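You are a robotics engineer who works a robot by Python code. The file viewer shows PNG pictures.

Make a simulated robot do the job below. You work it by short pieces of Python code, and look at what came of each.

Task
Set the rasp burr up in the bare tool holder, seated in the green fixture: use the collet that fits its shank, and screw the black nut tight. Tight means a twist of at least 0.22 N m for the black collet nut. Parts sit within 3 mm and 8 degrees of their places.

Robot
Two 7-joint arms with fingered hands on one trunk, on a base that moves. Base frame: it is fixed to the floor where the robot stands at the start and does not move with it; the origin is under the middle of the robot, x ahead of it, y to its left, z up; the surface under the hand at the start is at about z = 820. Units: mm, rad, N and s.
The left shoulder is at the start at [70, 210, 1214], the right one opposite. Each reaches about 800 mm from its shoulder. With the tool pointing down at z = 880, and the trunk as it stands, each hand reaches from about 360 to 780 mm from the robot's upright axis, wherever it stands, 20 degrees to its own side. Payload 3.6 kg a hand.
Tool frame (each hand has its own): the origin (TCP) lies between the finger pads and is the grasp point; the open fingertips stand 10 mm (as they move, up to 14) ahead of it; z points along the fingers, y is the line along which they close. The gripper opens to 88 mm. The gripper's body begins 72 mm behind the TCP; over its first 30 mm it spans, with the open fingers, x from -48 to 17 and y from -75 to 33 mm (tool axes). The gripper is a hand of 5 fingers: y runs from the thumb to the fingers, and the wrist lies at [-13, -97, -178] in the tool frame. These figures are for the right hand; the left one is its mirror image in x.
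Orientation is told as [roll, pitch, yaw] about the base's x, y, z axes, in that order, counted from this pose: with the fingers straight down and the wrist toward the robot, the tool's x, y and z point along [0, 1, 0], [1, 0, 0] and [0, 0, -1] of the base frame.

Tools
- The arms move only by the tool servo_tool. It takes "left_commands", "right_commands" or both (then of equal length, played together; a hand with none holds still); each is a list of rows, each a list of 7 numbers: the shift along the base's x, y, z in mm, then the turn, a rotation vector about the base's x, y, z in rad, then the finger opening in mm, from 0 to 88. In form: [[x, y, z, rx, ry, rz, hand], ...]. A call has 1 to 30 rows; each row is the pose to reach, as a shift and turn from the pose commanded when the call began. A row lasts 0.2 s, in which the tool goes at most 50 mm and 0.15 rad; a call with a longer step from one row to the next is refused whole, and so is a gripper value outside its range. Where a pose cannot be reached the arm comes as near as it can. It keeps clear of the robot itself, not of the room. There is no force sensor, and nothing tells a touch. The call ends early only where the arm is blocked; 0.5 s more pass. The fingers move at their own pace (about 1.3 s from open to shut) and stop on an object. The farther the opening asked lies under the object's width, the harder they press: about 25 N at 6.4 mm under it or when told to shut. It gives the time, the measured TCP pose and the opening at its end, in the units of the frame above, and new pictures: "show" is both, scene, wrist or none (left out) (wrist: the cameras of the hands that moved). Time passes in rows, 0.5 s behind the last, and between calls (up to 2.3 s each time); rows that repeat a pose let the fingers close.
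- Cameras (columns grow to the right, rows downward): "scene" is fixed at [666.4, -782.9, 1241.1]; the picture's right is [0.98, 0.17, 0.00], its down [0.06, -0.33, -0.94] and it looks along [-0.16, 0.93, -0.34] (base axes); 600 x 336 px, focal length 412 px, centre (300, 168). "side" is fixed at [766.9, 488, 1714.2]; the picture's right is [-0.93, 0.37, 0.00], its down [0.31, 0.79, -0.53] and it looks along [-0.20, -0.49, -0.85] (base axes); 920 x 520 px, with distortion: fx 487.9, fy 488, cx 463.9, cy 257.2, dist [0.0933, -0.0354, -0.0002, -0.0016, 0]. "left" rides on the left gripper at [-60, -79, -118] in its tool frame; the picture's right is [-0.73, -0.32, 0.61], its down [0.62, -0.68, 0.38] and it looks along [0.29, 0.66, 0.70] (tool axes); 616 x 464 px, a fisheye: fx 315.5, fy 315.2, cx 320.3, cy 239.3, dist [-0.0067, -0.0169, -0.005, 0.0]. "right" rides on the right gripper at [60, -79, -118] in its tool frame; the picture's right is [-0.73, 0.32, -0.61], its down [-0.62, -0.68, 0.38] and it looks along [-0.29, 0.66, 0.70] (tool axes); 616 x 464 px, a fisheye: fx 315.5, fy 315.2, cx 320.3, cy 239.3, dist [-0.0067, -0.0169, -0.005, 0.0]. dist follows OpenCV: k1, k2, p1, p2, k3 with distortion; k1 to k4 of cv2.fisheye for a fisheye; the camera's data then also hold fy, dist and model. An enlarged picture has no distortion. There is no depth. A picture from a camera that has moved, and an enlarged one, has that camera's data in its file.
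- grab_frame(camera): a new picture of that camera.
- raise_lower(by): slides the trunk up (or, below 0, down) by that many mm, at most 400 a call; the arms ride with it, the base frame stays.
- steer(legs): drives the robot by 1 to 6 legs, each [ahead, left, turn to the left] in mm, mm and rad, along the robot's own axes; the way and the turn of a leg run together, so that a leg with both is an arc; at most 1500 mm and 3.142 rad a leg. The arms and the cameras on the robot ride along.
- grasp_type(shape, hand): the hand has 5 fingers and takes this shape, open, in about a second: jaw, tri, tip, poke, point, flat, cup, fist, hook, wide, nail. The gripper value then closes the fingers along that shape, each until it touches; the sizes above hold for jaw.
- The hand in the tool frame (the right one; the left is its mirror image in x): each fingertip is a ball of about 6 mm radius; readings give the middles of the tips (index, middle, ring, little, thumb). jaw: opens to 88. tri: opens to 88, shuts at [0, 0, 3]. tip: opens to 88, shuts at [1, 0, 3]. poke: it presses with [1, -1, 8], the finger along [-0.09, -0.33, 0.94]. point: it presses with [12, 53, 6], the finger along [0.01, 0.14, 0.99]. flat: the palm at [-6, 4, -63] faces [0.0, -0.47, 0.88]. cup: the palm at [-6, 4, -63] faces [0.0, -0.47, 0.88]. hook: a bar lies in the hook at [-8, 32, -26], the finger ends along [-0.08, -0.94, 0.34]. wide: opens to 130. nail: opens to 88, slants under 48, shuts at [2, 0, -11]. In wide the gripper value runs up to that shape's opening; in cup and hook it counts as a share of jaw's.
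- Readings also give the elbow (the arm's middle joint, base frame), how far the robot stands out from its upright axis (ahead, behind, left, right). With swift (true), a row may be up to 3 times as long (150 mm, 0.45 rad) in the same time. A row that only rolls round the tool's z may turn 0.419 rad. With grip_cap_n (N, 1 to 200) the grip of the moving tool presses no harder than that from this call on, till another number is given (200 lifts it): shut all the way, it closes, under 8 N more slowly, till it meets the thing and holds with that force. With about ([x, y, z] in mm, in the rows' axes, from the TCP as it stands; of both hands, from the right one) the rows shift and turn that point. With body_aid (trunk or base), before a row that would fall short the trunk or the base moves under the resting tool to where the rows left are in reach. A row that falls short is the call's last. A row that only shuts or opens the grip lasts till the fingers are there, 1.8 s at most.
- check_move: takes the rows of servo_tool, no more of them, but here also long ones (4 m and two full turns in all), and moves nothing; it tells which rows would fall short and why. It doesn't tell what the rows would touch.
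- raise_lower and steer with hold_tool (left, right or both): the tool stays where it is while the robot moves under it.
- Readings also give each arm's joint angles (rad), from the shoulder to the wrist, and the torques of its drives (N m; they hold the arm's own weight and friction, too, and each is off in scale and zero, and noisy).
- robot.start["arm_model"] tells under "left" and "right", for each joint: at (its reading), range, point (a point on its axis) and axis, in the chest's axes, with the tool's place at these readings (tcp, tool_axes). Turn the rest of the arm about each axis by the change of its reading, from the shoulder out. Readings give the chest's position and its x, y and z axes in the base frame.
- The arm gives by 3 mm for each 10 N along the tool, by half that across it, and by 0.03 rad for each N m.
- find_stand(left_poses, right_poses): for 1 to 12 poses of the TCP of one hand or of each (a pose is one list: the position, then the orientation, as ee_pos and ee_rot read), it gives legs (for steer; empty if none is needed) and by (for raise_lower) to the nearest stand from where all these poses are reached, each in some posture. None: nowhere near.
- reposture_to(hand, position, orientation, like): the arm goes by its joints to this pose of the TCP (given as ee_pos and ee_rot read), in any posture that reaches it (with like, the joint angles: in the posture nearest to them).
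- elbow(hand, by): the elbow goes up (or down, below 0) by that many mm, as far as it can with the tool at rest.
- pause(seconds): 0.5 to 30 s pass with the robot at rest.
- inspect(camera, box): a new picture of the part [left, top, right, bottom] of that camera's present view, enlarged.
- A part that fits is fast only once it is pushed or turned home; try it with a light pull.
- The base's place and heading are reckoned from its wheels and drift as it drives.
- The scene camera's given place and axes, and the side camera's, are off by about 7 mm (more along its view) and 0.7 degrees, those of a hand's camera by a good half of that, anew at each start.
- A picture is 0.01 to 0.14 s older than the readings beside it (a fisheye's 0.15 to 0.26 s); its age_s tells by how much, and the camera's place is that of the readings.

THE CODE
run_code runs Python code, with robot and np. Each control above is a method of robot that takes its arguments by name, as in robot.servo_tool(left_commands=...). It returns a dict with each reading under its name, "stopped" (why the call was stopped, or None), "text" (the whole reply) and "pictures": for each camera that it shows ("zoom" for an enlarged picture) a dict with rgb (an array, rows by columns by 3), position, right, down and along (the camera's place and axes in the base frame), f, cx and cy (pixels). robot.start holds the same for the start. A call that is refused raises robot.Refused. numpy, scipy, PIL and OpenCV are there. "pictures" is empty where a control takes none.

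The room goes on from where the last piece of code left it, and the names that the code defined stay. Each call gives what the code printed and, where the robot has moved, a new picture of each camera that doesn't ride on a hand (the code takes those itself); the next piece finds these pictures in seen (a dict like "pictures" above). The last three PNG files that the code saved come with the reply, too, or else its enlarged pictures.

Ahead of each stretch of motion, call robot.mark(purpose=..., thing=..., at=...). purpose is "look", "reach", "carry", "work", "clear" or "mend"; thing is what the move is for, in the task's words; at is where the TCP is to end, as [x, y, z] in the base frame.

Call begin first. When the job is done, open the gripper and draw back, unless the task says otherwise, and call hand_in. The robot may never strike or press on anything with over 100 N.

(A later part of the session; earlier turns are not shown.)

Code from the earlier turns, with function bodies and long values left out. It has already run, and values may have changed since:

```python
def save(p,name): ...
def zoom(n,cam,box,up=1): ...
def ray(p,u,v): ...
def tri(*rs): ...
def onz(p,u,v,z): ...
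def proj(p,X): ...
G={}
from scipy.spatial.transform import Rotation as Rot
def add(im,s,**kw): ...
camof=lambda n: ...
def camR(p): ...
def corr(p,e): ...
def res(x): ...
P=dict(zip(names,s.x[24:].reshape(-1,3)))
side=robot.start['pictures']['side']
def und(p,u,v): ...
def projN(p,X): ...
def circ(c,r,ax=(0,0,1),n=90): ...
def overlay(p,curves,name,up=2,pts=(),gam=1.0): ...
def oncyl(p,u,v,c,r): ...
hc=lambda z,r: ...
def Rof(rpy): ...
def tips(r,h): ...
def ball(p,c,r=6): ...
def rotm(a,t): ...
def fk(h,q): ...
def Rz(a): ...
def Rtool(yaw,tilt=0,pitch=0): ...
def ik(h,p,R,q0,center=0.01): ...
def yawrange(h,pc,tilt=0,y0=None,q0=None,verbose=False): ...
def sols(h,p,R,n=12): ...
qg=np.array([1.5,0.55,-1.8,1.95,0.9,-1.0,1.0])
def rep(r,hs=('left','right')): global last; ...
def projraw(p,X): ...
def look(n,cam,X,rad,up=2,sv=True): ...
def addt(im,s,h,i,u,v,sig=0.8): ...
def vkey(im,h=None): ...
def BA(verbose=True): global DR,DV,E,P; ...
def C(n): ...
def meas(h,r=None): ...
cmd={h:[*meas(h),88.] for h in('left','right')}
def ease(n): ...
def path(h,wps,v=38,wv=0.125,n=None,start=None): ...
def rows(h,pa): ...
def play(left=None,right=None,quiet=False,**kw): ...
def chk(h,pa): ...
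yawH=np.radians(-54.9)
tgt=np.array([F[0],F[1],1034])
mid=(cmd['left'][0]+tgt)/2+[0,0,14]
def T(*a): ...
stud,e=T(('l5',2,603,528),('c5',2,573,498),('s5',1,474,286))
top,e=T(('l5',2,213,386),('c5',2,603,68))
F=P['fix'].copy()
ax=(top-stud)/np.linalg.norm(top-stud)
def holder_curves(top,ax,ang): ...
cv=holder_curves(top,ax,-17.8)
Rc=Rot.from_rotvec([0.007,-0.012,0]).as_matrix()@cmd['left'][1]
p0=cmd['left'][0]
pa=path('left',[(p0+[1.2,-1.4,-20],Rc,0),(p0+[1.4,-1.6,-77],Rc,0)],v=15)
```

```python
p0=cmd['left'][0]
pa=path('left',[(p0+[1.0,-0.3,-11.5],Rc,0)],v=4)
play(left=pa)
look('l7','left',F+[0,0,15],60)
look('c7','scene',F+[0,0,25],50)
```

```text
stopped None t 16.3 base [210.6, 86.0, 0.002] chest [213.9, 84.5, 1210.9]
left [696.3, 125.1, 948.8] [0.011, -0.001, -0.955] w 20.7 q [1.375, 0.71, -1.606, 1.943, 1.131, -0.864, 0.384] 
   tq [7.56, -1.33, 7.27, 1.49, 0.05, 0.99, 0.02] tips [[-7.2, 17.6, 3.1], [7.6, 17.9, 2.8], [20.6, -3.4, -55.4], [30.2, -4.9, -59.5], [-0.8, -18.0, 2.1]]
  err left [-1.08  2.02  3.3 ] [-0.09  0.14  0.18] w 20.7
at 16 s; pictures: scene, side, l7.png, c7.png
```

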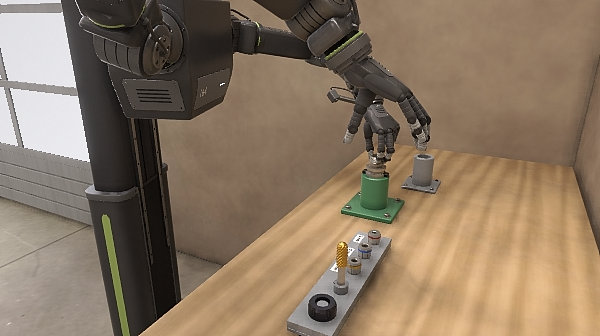

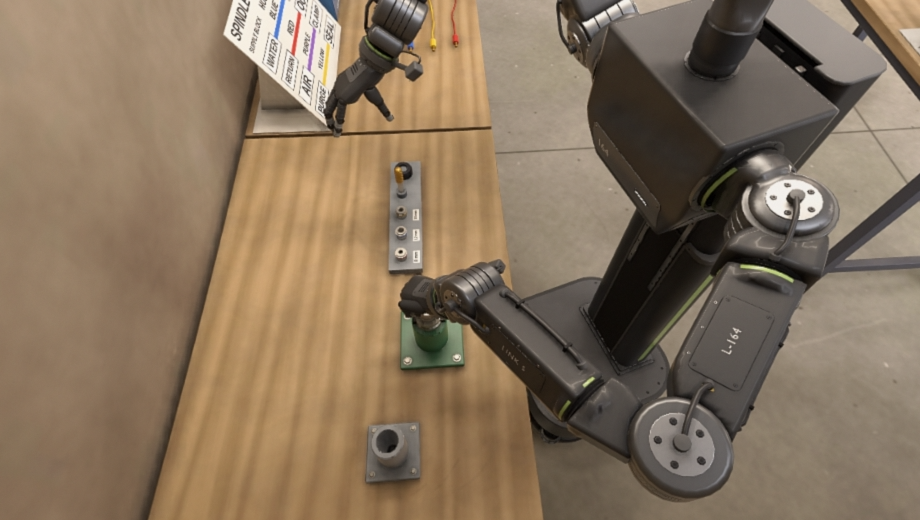

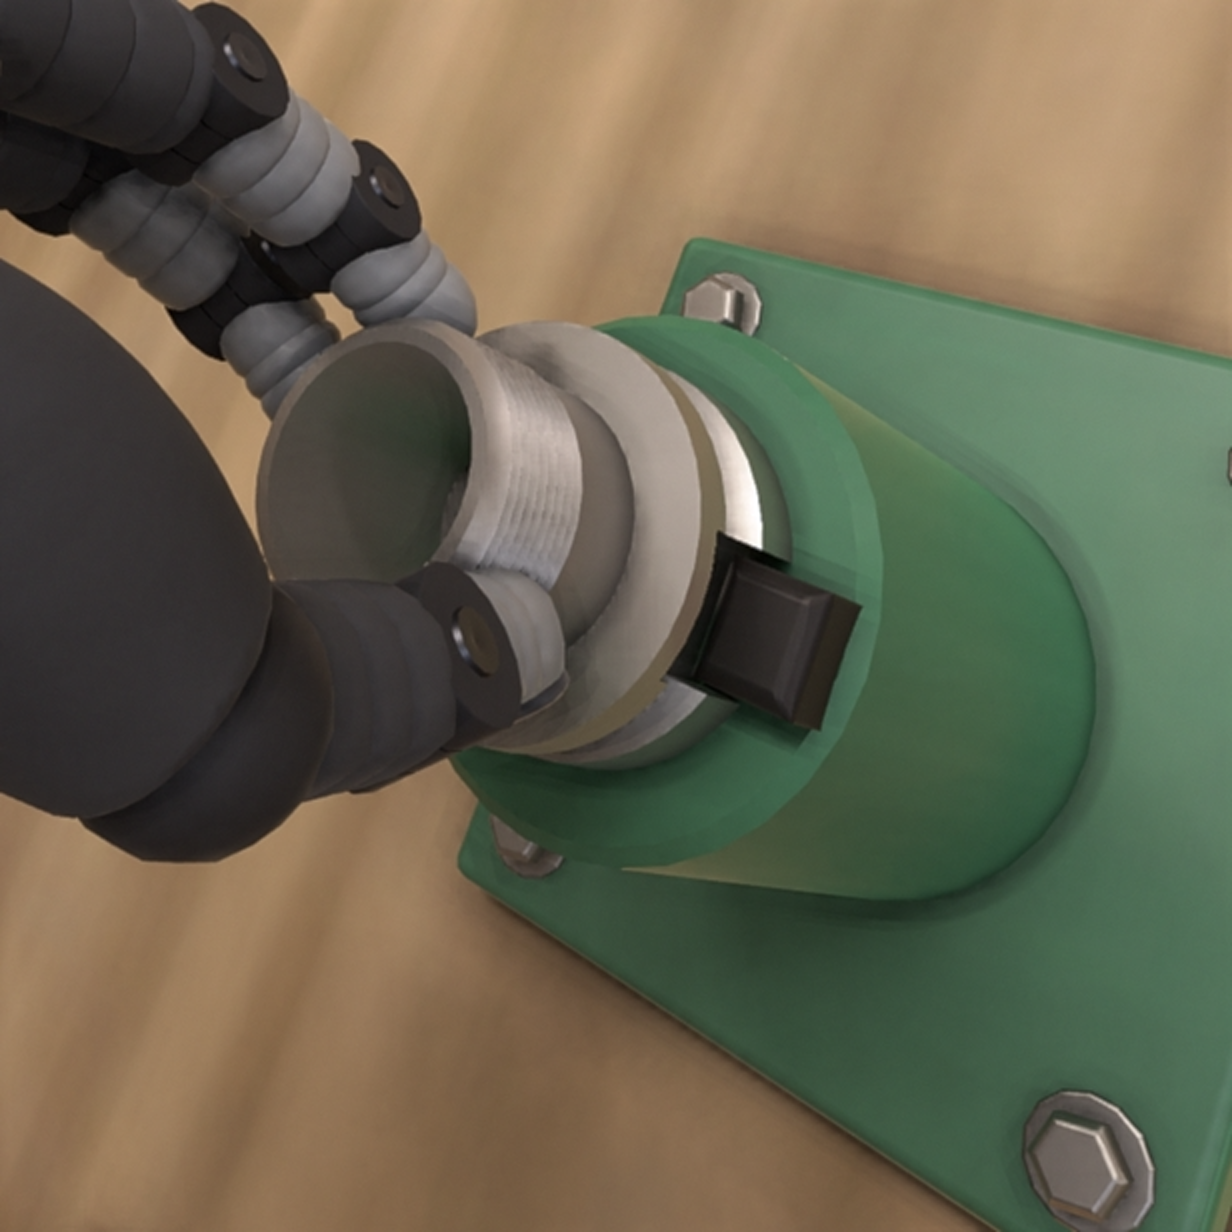

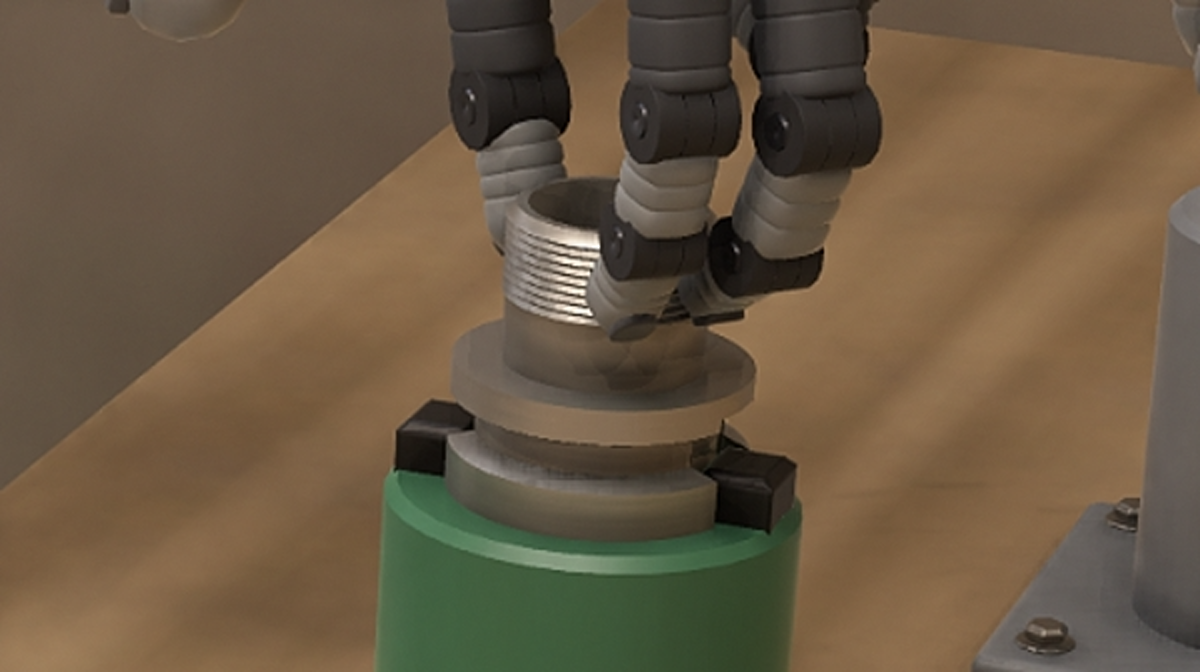

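```python
park=np.array([630,315,985.])
robot.mark(purpose='clear',thing='bare tool holder',at=park.tolist())
p0=cmd['left'][0].copy()
pa=[(p0,Rc,56)]
pa+=path('left',[(p0+[0,1,38],Rc,60),(p0+[-22,70,52],Rtool(yawH),60),(park,Rtool(yawH),60)],v=32,start=(p0,Rc,56))
play(left=pa)
look('l8','left',F+[0,0,-5],90)
look('c8','scene',F+[0,0,25],45)
c12=P['c12']
cmd['right'][0],cmd['right'][1]=meas('right')
pa=[(np.array([c12[0],c12[1],900]),Rtool(0.4),50),(np.array([c12[0],c12[1],855]),Rtool(0.4),50),(np.array([c12[0],c12[1],1000]),Rtool(0.4),50),(np.array([F[0],F[1],1000]),Rtool(0.6),50),(np.array([F[0],F[1],960]),Rtool(0.6),50)]
chk('right',pa)
```

```text
stopped None t 20.1 base [210.5, 86.0, 0.002] chest [212.8, 85.5, 1217.1]
left [628.6, 316.1, 984.7] [0.0, -0.006, -0.953] w 59.0 q [1.344, 1.391, -1.517, 2.199, 1.555, -0.815, -0.194] 
   tq [4.36, 1.91, 6.49, 0.74, 0.01, 0.43, -0.01] tips [[-7.4, 35.5, 3.5], [7.5, 35.3, 3.0], [20.8, -5.2, -45.9], [29.8, -7.3, -51.3], [-0.5, -36.4, 3.3]]
  err left [-1.4  1.1 -0.3] [-0.28 -0.2   0.3 ] w 59.0
right hand would fall short: row 2, 4, 5 (row 2: joint 1, 2 at its end (1 is at the shoulder); short by 4.0 mm and 0.0 rad; another posture of the arm reaches the last pose; with body_aid the robot looks for a place from which the rows are in reach)
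right fingertips at the last pose, as now bent (base frame): [[731.0, 157.0, 957.0], [740.0, 146.0, 956.0], [748.0, 134.0, 959.0], [753.0, 122.0, 975.0], [652.0, 97.0, 958.0]]
at 20 s; pictures: scene, side, l8.png, c8.png
```

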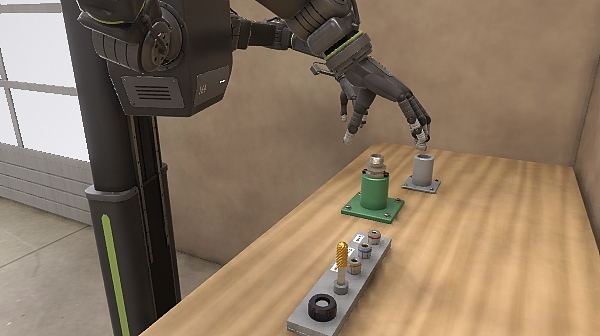

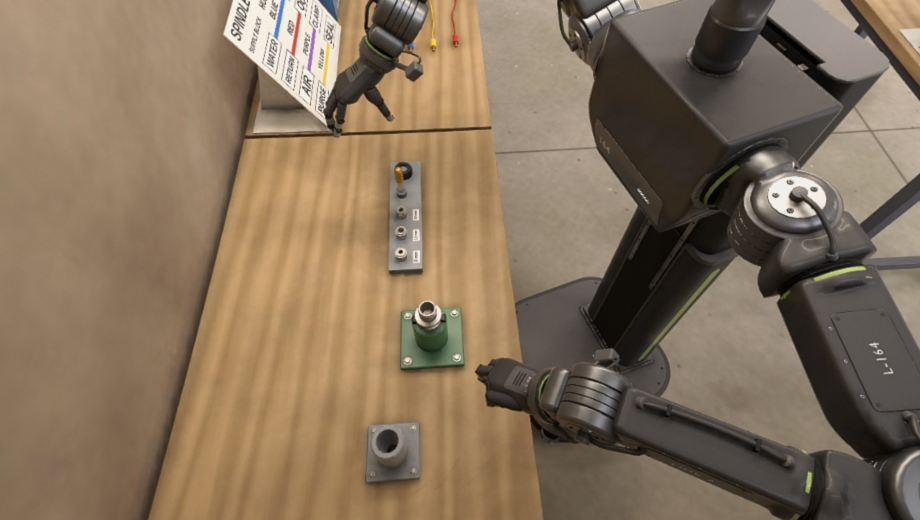

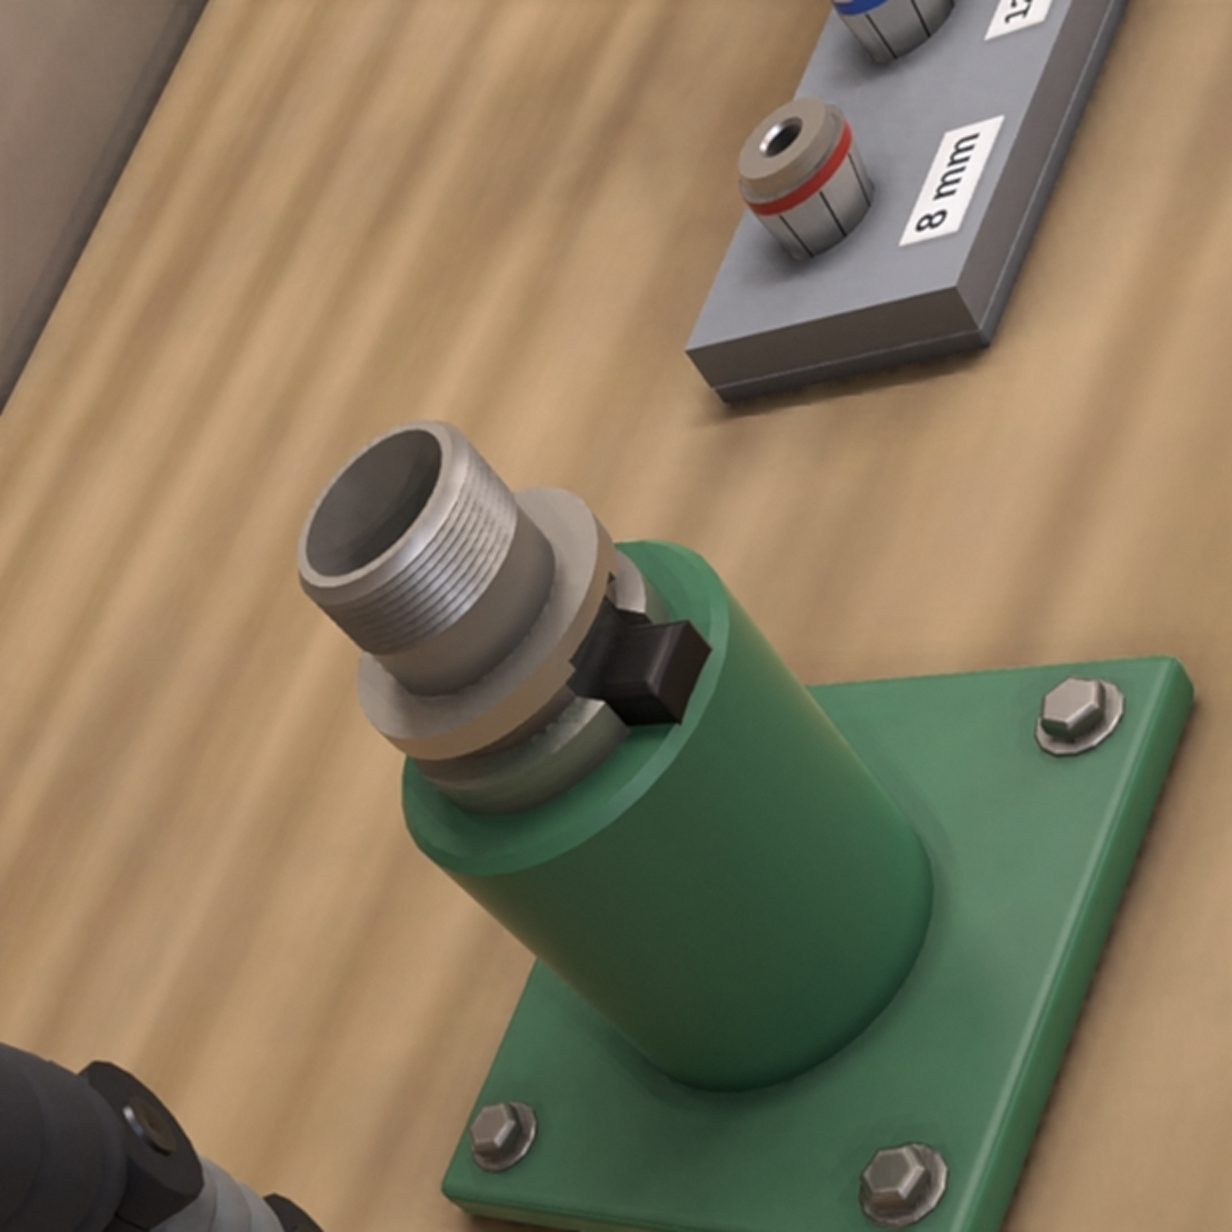

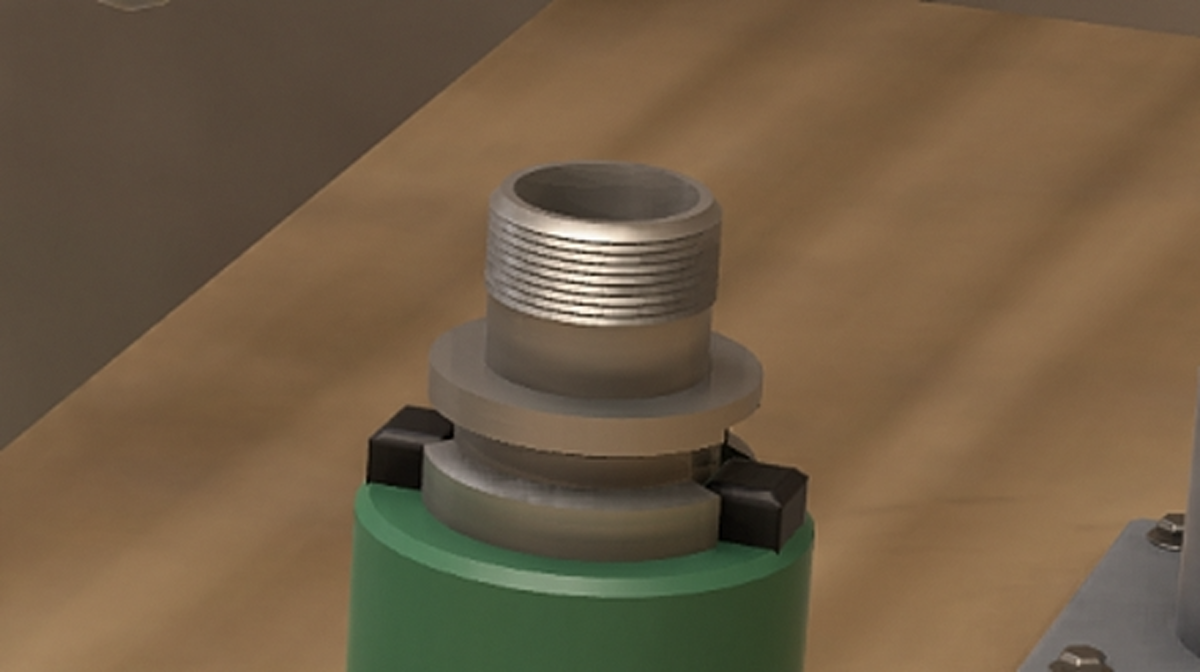

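```python
look('s8','side',F+[0,0,25],45,up=1,sv=True)
add('l8',2,b2=(1072,703),b3=(493,1127),b4=(893,1175),rackA=(686,351),rackB=(957,290),c8=(780,137),top=(373,501))
add('c8',2,top=(606,193))
ch=np.array(last['chest position'])
q0=np.array(last['right_joint angles'])
for yaw,z in[(0.1,960),(0.3,1000)]:
    q1,ok=ik('right',np.array([c12[0],c12[1],z])-ch,Rtool(yaw),qg);print(yaw,z,q1,ok)
    for t in np.linspace(0,1,9):
        p,R,pts,_=fk('right',q0+(q1-q0)*t);print('  ',p+ch,R[:,2],'elbow',pts[3]+ch,'wrist',pts[5]+ch)
print('sign',[T2 for T2 in [tri(ray(side,*und(side,330,130)),(np.array([0,0,820.]),np.array([1,0,0.])))[1]]], onz(side,*und(side,330,130),820),onz(side,*und(side,225,35),1100))
```

```text
0.1 960 [ 1.48  1.11 -1.76  2.23  0.75 -1.11  1.25] True
   [ 693.9  -205.72 1085.18] [ 0.  0. -1.] elbow [ 376.19 -352.89 1400.85] wrist [ 596.46 -218.49 1262.76]
   [ 676.65 -276.38 1084.36] [ 0.04  0.02 -1.  ] elbow [ 327.82 -384.32 1376.45] wrist [ 572.09 -274.68 1258.3 ]
   [ 656.48 -314.11 1063.46] [ 0.05  0.07 -1.  ] elbow [ 294.5  -408.35 1337.1 ] wrist [ 551.04 -309.44 1236.81]
   [ 644.36 -318.34 1030.86] [ 0.05  0.14 -0.99] elbow [ 280.68 -424.23 1290.04] wrist [ 540.86 -320.32 1205.43]
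   [ 643.63 -293.94  997.74] [ 0.03  0.2  -0.98] elbow [ 287.54 -431.7  1243.65] wrist [ 543.44 -308.12 1173.67]
   [ 651.22 -250.01  972.73] [-0.    0.23 -0.97] elbow [ 312.93 -430.93 1206.01] wrist [ 555.19 -276.75 1149.52]
   [ 661.57 -198.06  959.18] [-0.03  0.22 -0.98] elbow [ 351.81 -422.5  1183.56] wrist [ 569.5  -232.58 1136.72]
   [ 670.87 -149.88  955.82] [-0.04  0.14 -0.99] elbow [ 397.23 -407.28 1180.26] wrist [ 580.16 -183.52 1134.23]
   [ 679.28 -115.51  959.99] [-0.  0. -1.] elbow [ 441.53 -386.35 1197.09] wrist [ 584.13 -137.74 1137.87]
0.3 1000 [ 1.52  1.17 -1.66  2.23  0.97 -1.04  0.93] True
   [ 693.9  -205.72 1085.18] [ 0.  0. -1.] elbow [ 376.19 -352.89 1400.85] wrist [ 596.46 -218.49 1262.76]
   [ 677.93 -271.47 1090.55] [ 0.04  0.01 -1.  ] elbow [ 327.24 -382.8  1379.08] wrist [ 572.51 -272.16 1263.98]
   [ 659.48 -307.01 1076.99] [ 0.06  0.06 -1.  ] elbow [ 292.77 -406.13 1342.41] wrist [ 551.69 -306.75 1248.96]
   [ 648.59 -311.76 1051.96] [ 0.06  0.13 -0.99] elbow [ 277.17 -422.23 1297.83] wrist [ 541.27 -319.97 1224.02]
   [ 648.36 -289.76 1025.61] [ 0.04  0.19 -0.98] elbow [ 281.73 -430.8  1253.42] wrist [ 543.44 -312.16 1197.89]
   [ 655.86 -248.82 1005.95] [ 0.02  0.22 -0.97] elbow [ 304.49 -431.94 1217.07] wrist [ 555.3  -286.21 1178.24]
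   [ 665.62 -199.09  996.22] [-0.01  0.21 -0.98] elbow [ 340.66 -426.05 1195.17] wrist [ 570.82 -247.17 1169.11]
   [ 673.55 -151.4   995.18] [-0.02  0.14 -0.99] elbow [ 383.54 -413.83 1191.69] wrist [ 583.78 -201.49 1170.17]
   [ 679.28 -115.5   999.99] [-0.  0. -1.] elbow [ 425.58 -396.15 1207.79] wrist [ 590.43 -156.19 1177.87]
sign [[170.1, 170.1]] [ 735.42 -509.62  820.  ] [ 871.97 -523.44 1100.  ]
at 20 s; pictures: s8.png
```

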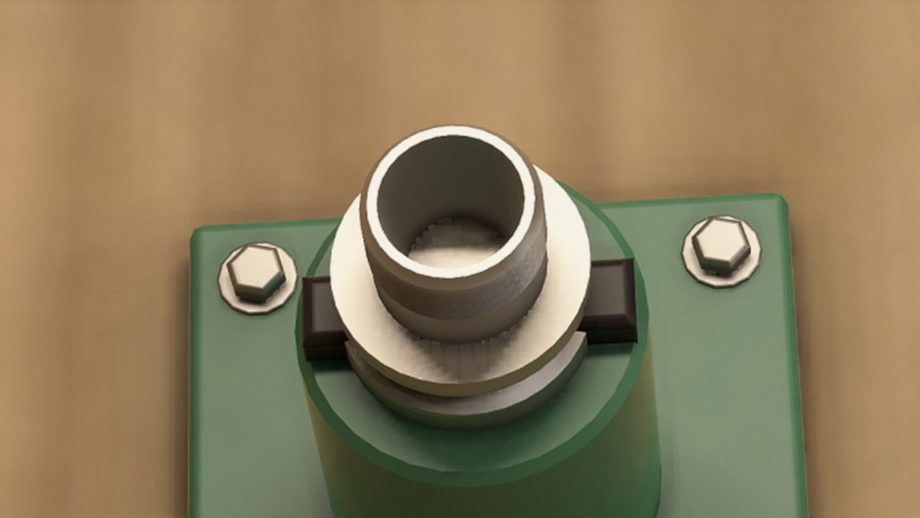

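```python
add('s8',1,top=(451,202),b1=(254,270),b2=(721,241))
robot.mark(purpose='reach',thing='12 mm collet',at=[float(c12[0]),float(c12[1]),854])
rep(robot.grasp_type(shape='tri',hand='right'),('right',))
tgt=np.array([c12[0],c12[1],965.]);yawC=0.1
q1,ok=ik('right',tgt-ch,Rtool(yawC),qg)
r=robot.reposture_to(hand='right',position=tgt.tolist(),orientation=[0,0,yawC],like=q1.tolist());rep(r)
cmd['right']=[tgt,Rtool(yawC),88.]
look('r9','right',c12+[5,15,-10],85)
save(G['right'],'o1.png')
```

```text
stopped None t 21.0 base [210.5, 86.0, 0.002] chest [212.8, 85.5, 1217.1]
right [697.4, -205.0, 1084.2] [-0.002, 0.002, 0.004] w 86.4 q [-0.347, 2.286, 0.18, 2.162, 1.358, -0.604, 1.147] 
   tq [6.93, 5.05, 3.02, -2.7, -0.32, 0.23, -0.03] tips [[7.5, 50.1, 1.4], [-7.6, 49.8, 3.1], [-21.8, -5.2, -41.8], [-31.6, -8.1, -47.5], [0.5, -50.0, 1.2]]
stopped None t 24.5 base [210.6, 86.0, 0.002] chest [213.9, 84.5, 1214.7]
left [628.6, 316.2, 984.6] [0.0, -0.006, -0.953] w 59.0 q [1.391, 1.391, -1.56, 2.201, 1.56, -0.812, -0.192] 
   tq [4.64, 1.09, 6.54, 0.87, 0.01, 0.53, 0.02] tips [[-7.4, 35.5, 3.5], [7.5, 35.3, 3.0], [20.8, -5.2, -45.9], [29.8, -7.3, -51.3], [-0.5, -36.4, 3.3]]
right [679.3, -115.5, 965.9] [0.003, 0.003, 0.099] w 86.4 q [1.421, 1.124, -1.667, 2.251, 0.766, -1.15, 1.222] 
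   tq [8.05, 1.36, 4.05, 2.21, -0.49, 0.13, -0.03] tips [[7.5, 50.1, 1.4], [-7.6, 49.8, 3.1], [-21.5, -5.5, -45.5], [-30.9, -6.4, -52.0], [0.5, -50.0, 1.2]]
at 25 s; pictures: scene, side, r9.png, o1.png
```

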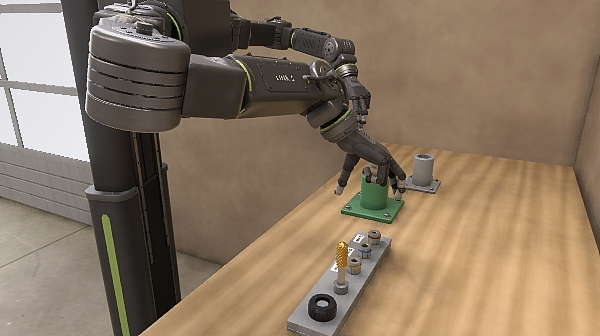

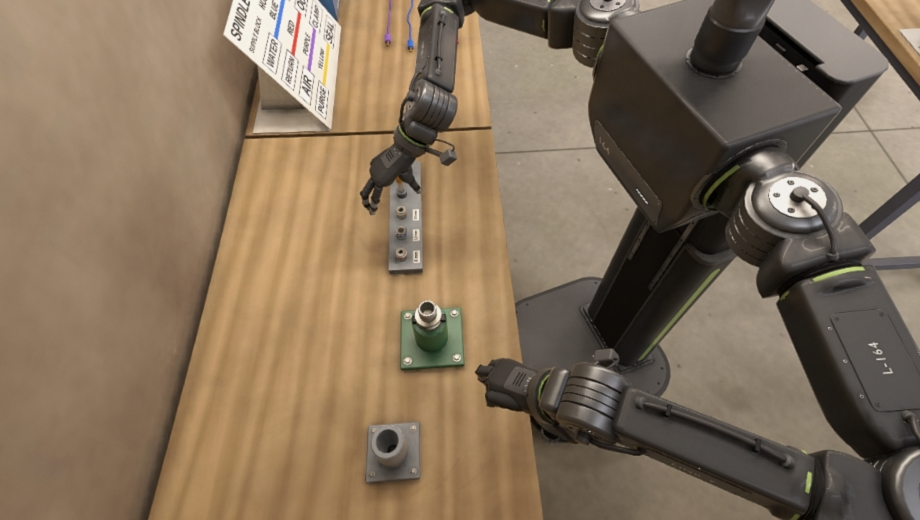

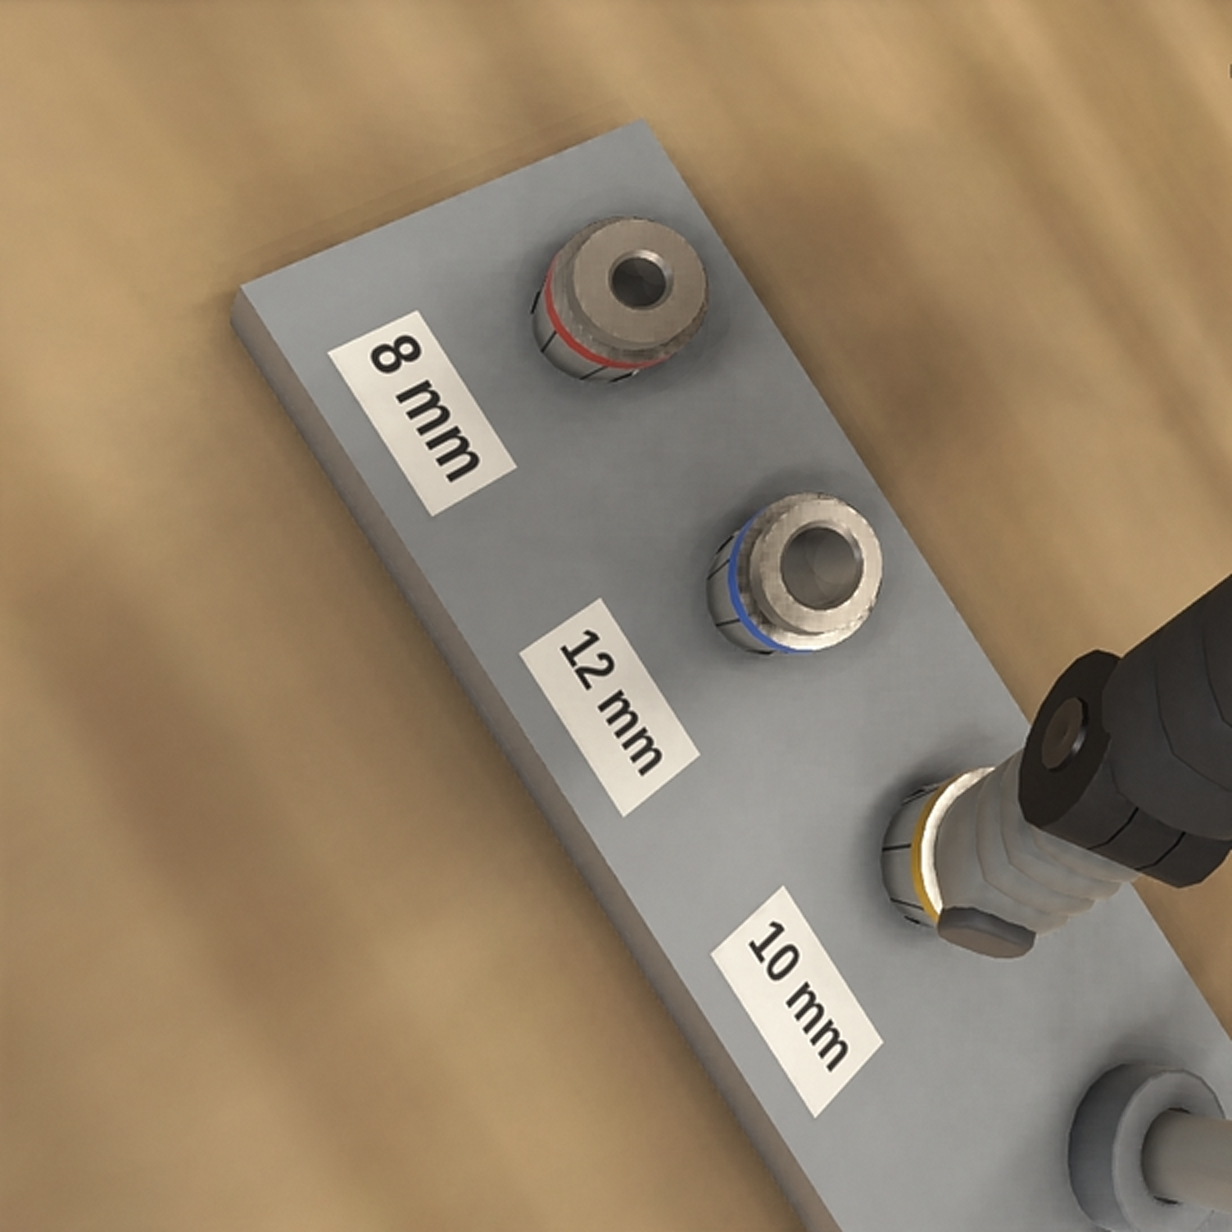

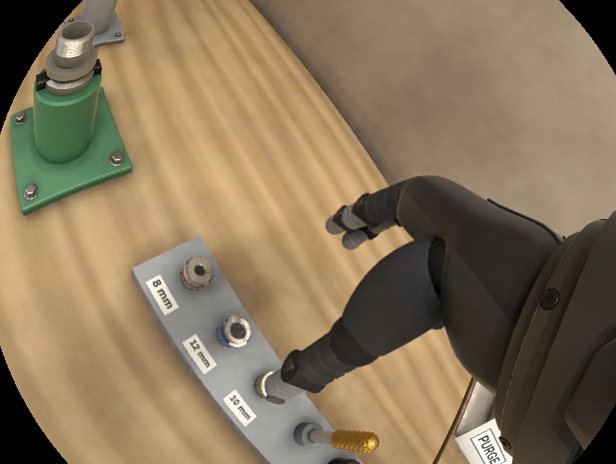

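```python
add('r9',2,rackA=(642,119),rackB=(241,287),c8=(640,280),c12=(822,567))
look('r9f','right',F+[0,0,-30],90)
look('r9b','right',P['tip']-[0,0,50],55)
```

```text
at 25 s; pictures: r9f.png, r9b.png
```

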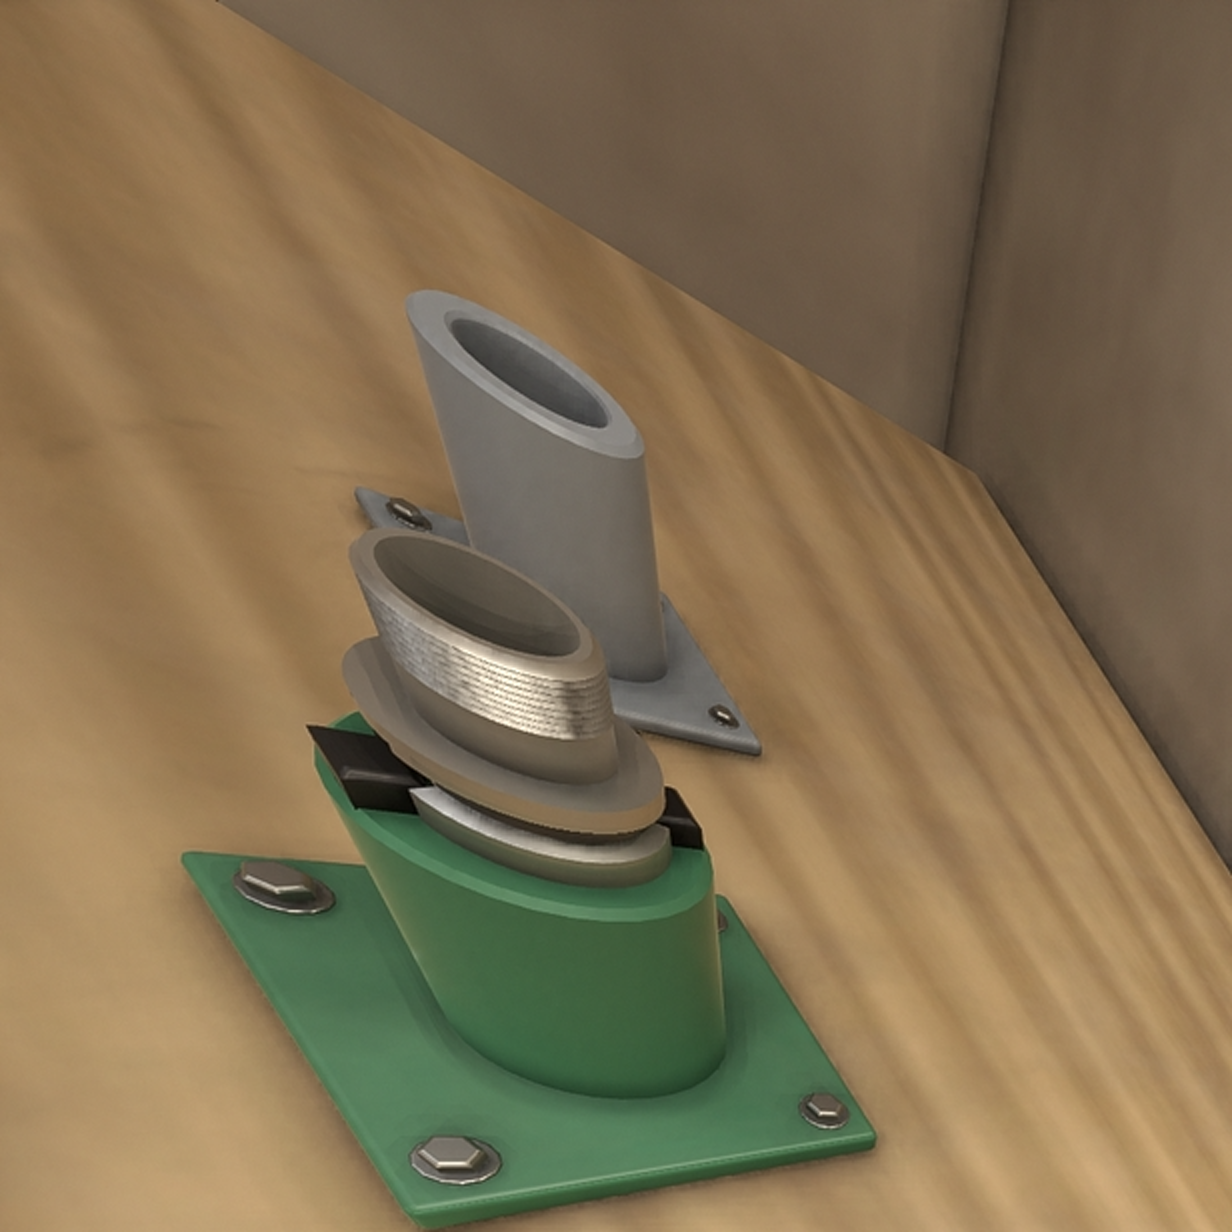

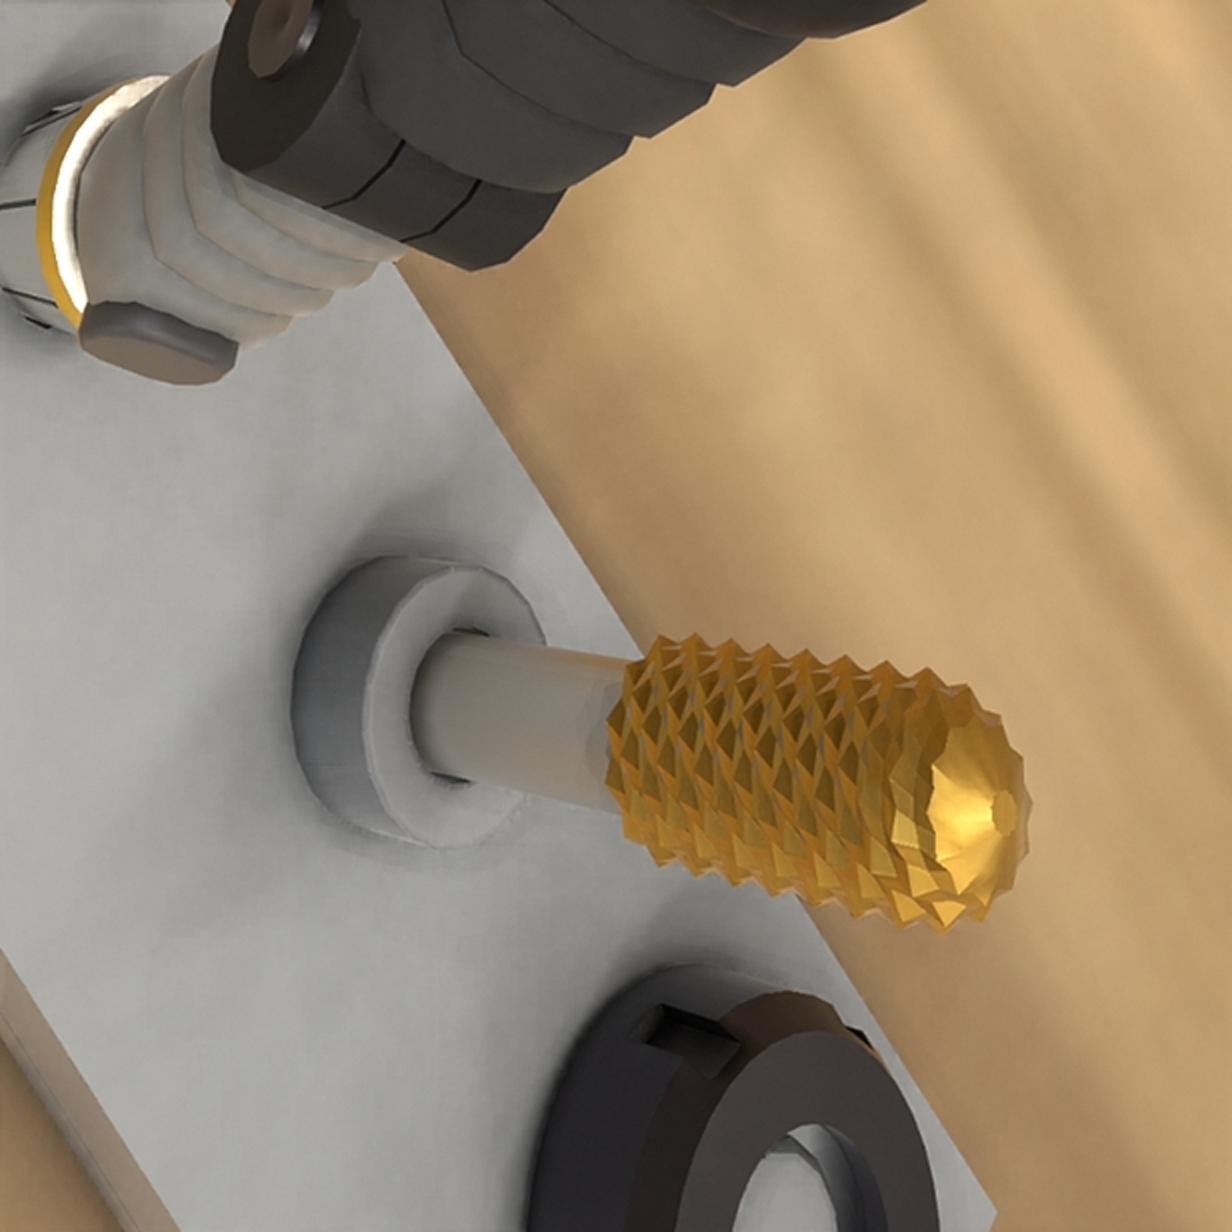

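```python
add('r9f',2,b4=(275,873),b2=(450,1149),b1=(822,1103),top=(479,595),h3=(722,711),h4=(401,507))
add('r9b',2,tip=(1003,811))
BA();print(P['top'])
tp=P['tip'];c12=P['c12']
cvb=[circ([tp[0],tp[1],z],r) for z,r in[(850,6),(865,6),(880,6),(883,9),(916,9),(850,11.5)]]
cvc=[circ(c12-[0,0,d],r) for d,r in[(0,7.2),(0,10.3),(4,10.3),(6.5,12.7),(9.5,12.5),(22.3,10.8)]]
overlay(C('r9b'),cvb,'o1.png');overlay(C('c_col'),cvb+cvc,'o2.png',up=3)
```

```text
side [-0.92  2.17 -3.35] [-0.28 -0.35 -0.1 ] sd [1.76 1.6  1.35]
scene [ 5.4  -4.68  1.74] [-0.14  0.46  0.27] sd [1.45 1.19 2.03]
left [ 1.93 -1.24 -2.8 ] [0.14 0.11 0.69] sd [0.49 0.54 0.64]
right [-2.64  0.02 -4.79] [ 0.07 -0.18  0.14] sd [0.59 0.53 0.78]
drift [0.62 1.23] 0.10485286139689778
('left', 0.0) [ 0.    0.02 -0.7 ] [ 0.02 -0.19 -0.09]
('left', 2.6) [0.74 0.22 0.16] [ 0.09 -0.19  0.06]
('left', 6.0) [0.6  0.01 0.4 ] [-0.02  0.04 -0.05]
('left', 8.7) [-0.29 -0.29 -0.04] [-0.03  0.04 -0.01]
('left', 10.5) [-0.04  0.17  0.14] [0.06 0.02 0.  ]
('left', 13.4) [-0.28  0.18  0.04] [0.18 0.1  0.25]
('left', 20.1) [-0.45 -1.06 -0.06] [-0.08  0.05 -0.16]
('right', 0.0) [ 0.01 -0.    0.11] [0.07 0.07 0.08]
('right', 2.6) [0.11 0.51 0.05] [ 0.06 -0.06  0.02]
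('right', 24.5) [-0.04 -0.42 -0.66] [-0.12 -0.03 -0.16]
hold [825.   294.3  949.28] [0.64 0.54 0.73]
fix [696.35 125.35 907.57] [0.49 0.47 0.69]
keyF [719.22 118.35 915.34] [0.51 0.49 0.67]
keyN [673.84 133.15 915.35] [0.47 0.46 0.67]
c12 [ 679.48 -115.2   859.49] [0.6  0.58 0.71]
tip [ 644.   -224.1   925.56] [0.67 0.73 0.63]
nut [ 621.15 -281.9   857.6 ] [0.77 0.79 0.75]
rackA [731.31 -42.79 837.14] [0.6  0.52 0.75]
rms 0.2060917952784568 [(('s_rack', 'c10'), array([-0.71, -0.08])), (('l_fix', 'keyN'), array([-0.06, -0.63])), (('l1_fix', 'b4'), array([0.79, 0.06])), (('s8', 'b1'), array([-0.57,  0.09])), (('r9f', 'b4'), array([ 0.2 , -0.65])), (('r9f', 'b2'), array([ 0.08, -0.58]))]
tips [('l_th', 0, array([ 0.8, -1.6])), ('l_th', 1, array([-0.5, -0.4])), ('l_th', 2, array([-0.5, -1.8])), ('l_th', 4, array([ 0.8, -0.3])), ('r_th', 0, array([ 0.1, -0.1])), ('r_th', 1, array([-0.8,  1.2])), ('r_th', 2, array([-0.3, -0.1])), ('r_th', 4, array([-0.1,  0.6])), ('c_rh', 4, array([ 0.2, -0. ])), ('c_rh', 2, array([ 0.4, -0. ])), ('c_rh', 4, array([ 0.1, -0.2])), ('s_rh', 4, array([-0.4,  0.8])), ('s_rh', 0, array([-0.6, -0.7])), ('l2_hold', 0, array([-0.3, -0.4])), ('l2_hold', 1, array([0.3, 1.1]))]
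[697.03 124.88 953.88]
at 25 s; pictures: o1.png, o2.png
```

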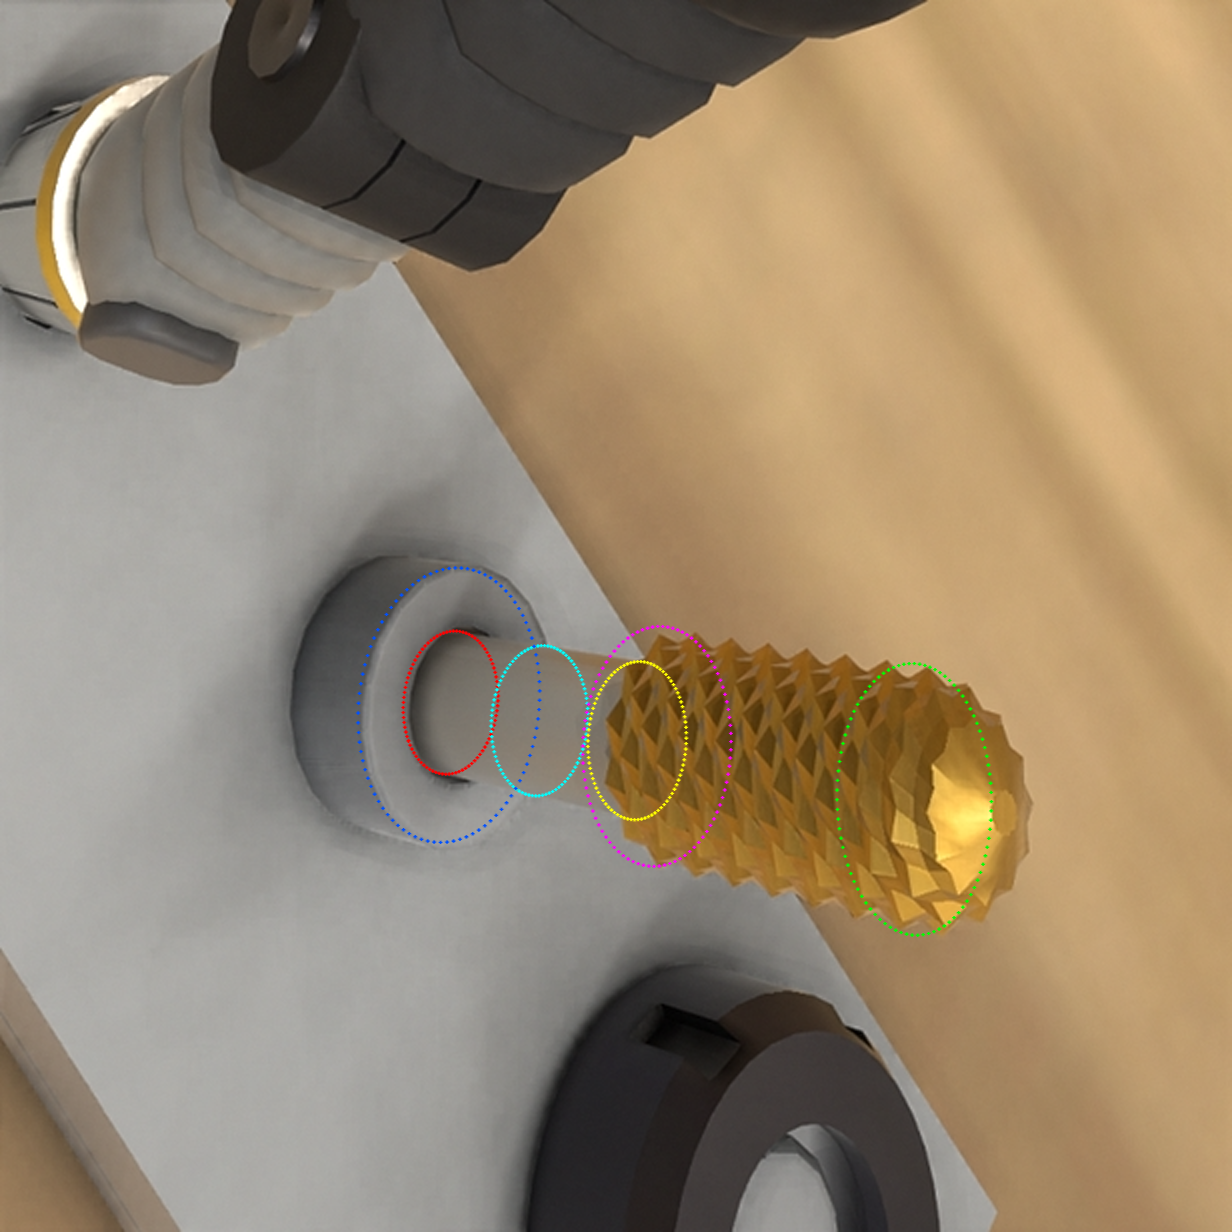

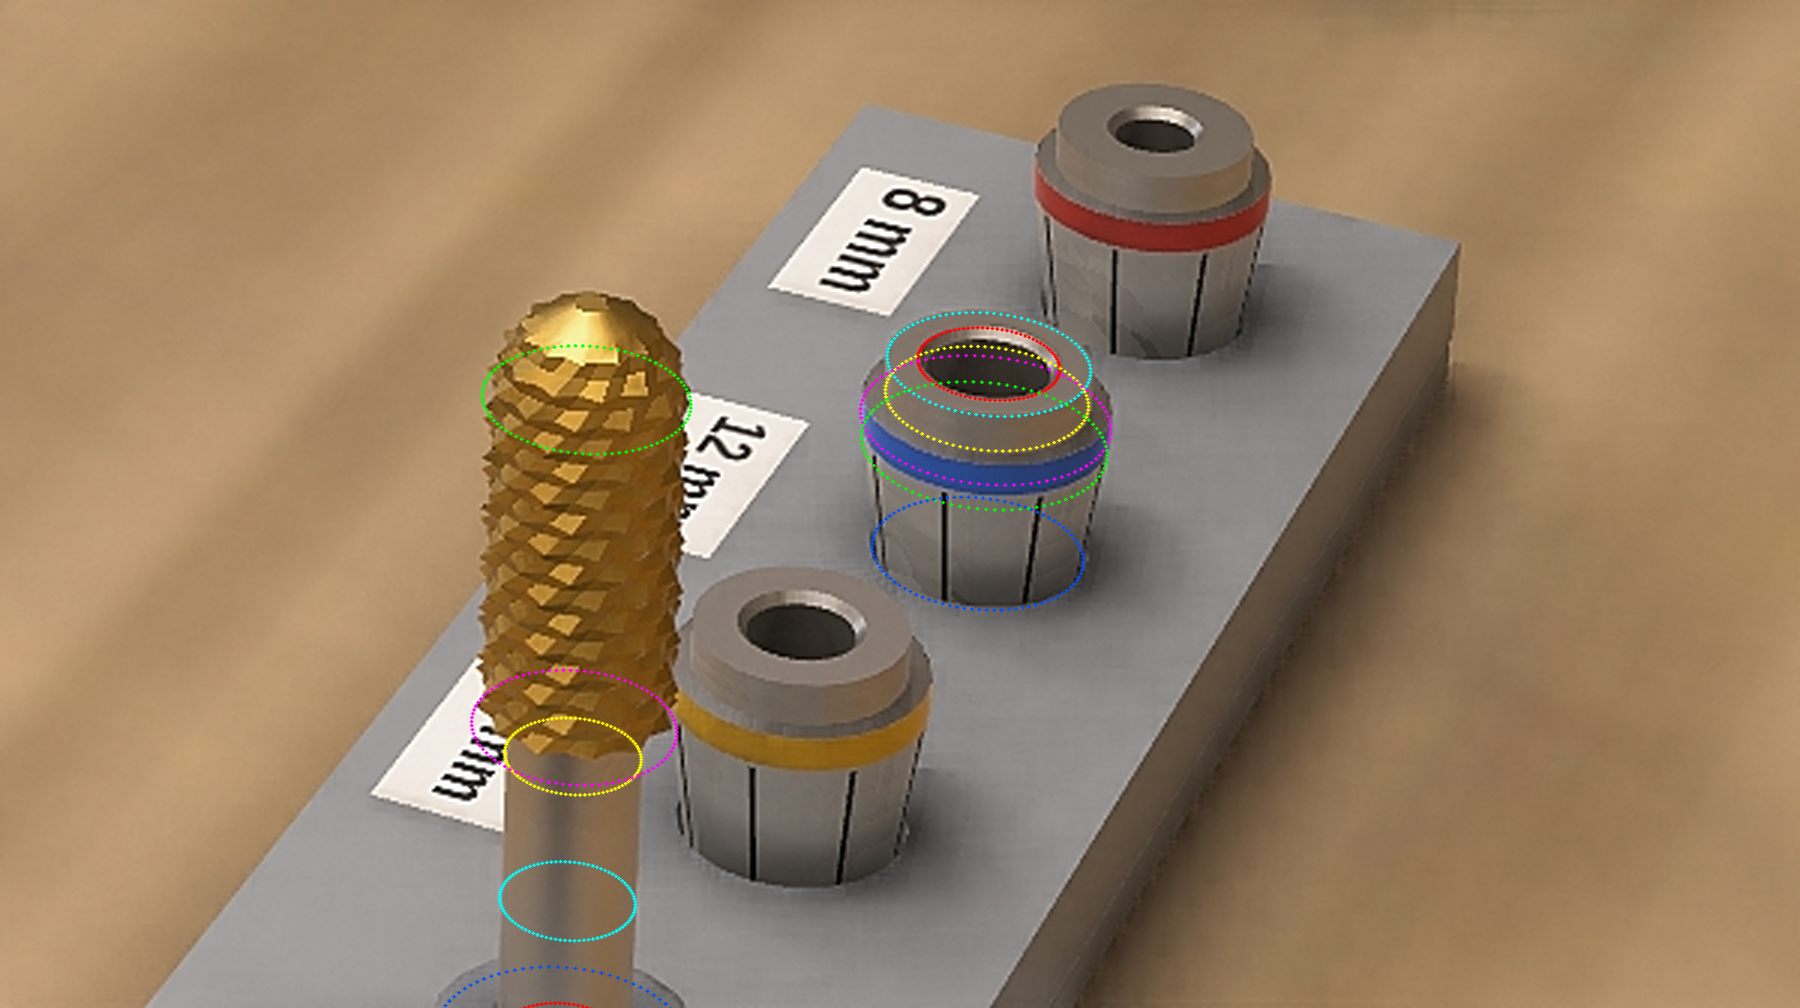

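```python
tgt=np.array([c12[0],c12[1],854.3])
pa=path('right',[(tgt+[0,0,25],Rtool(yawC),44),(tgt,Rtool(yawC),40)],v=22)
play(right=pa)
look('r10','right',c12+[0,0,-5],50)
look('c10','scene',c12+[0,0,0],45)
```

```text
stopped None t 26.5 base [210.5, 86.0, 0.002] chest [212.8, 86.1, 1212.3]
right [679.4, -114.4, 853.3] [0.003, 0.003, 0.099] w 39.7 q [1.204, 1.037, -1.777, 2.087, 0.454, -0.986, 1.367] 
   tq [7.63, 2.15, 3.35, 2.62, -0.47, 0.17, -0.07] tips [[6.5, 25.4, 3.1], [-7.2, 25.9, 3.8], [-21.5, -5.5, -45.5], [-30.9, -6.4, -52.0], [0.5, -27.0, 2.4]]
  err right [-0.08  0.8  -1.  ] [ 0.15  0.19 -0.06] w 39.7
at 27 s; pictures: scene, side, r10.png, c10.png
```

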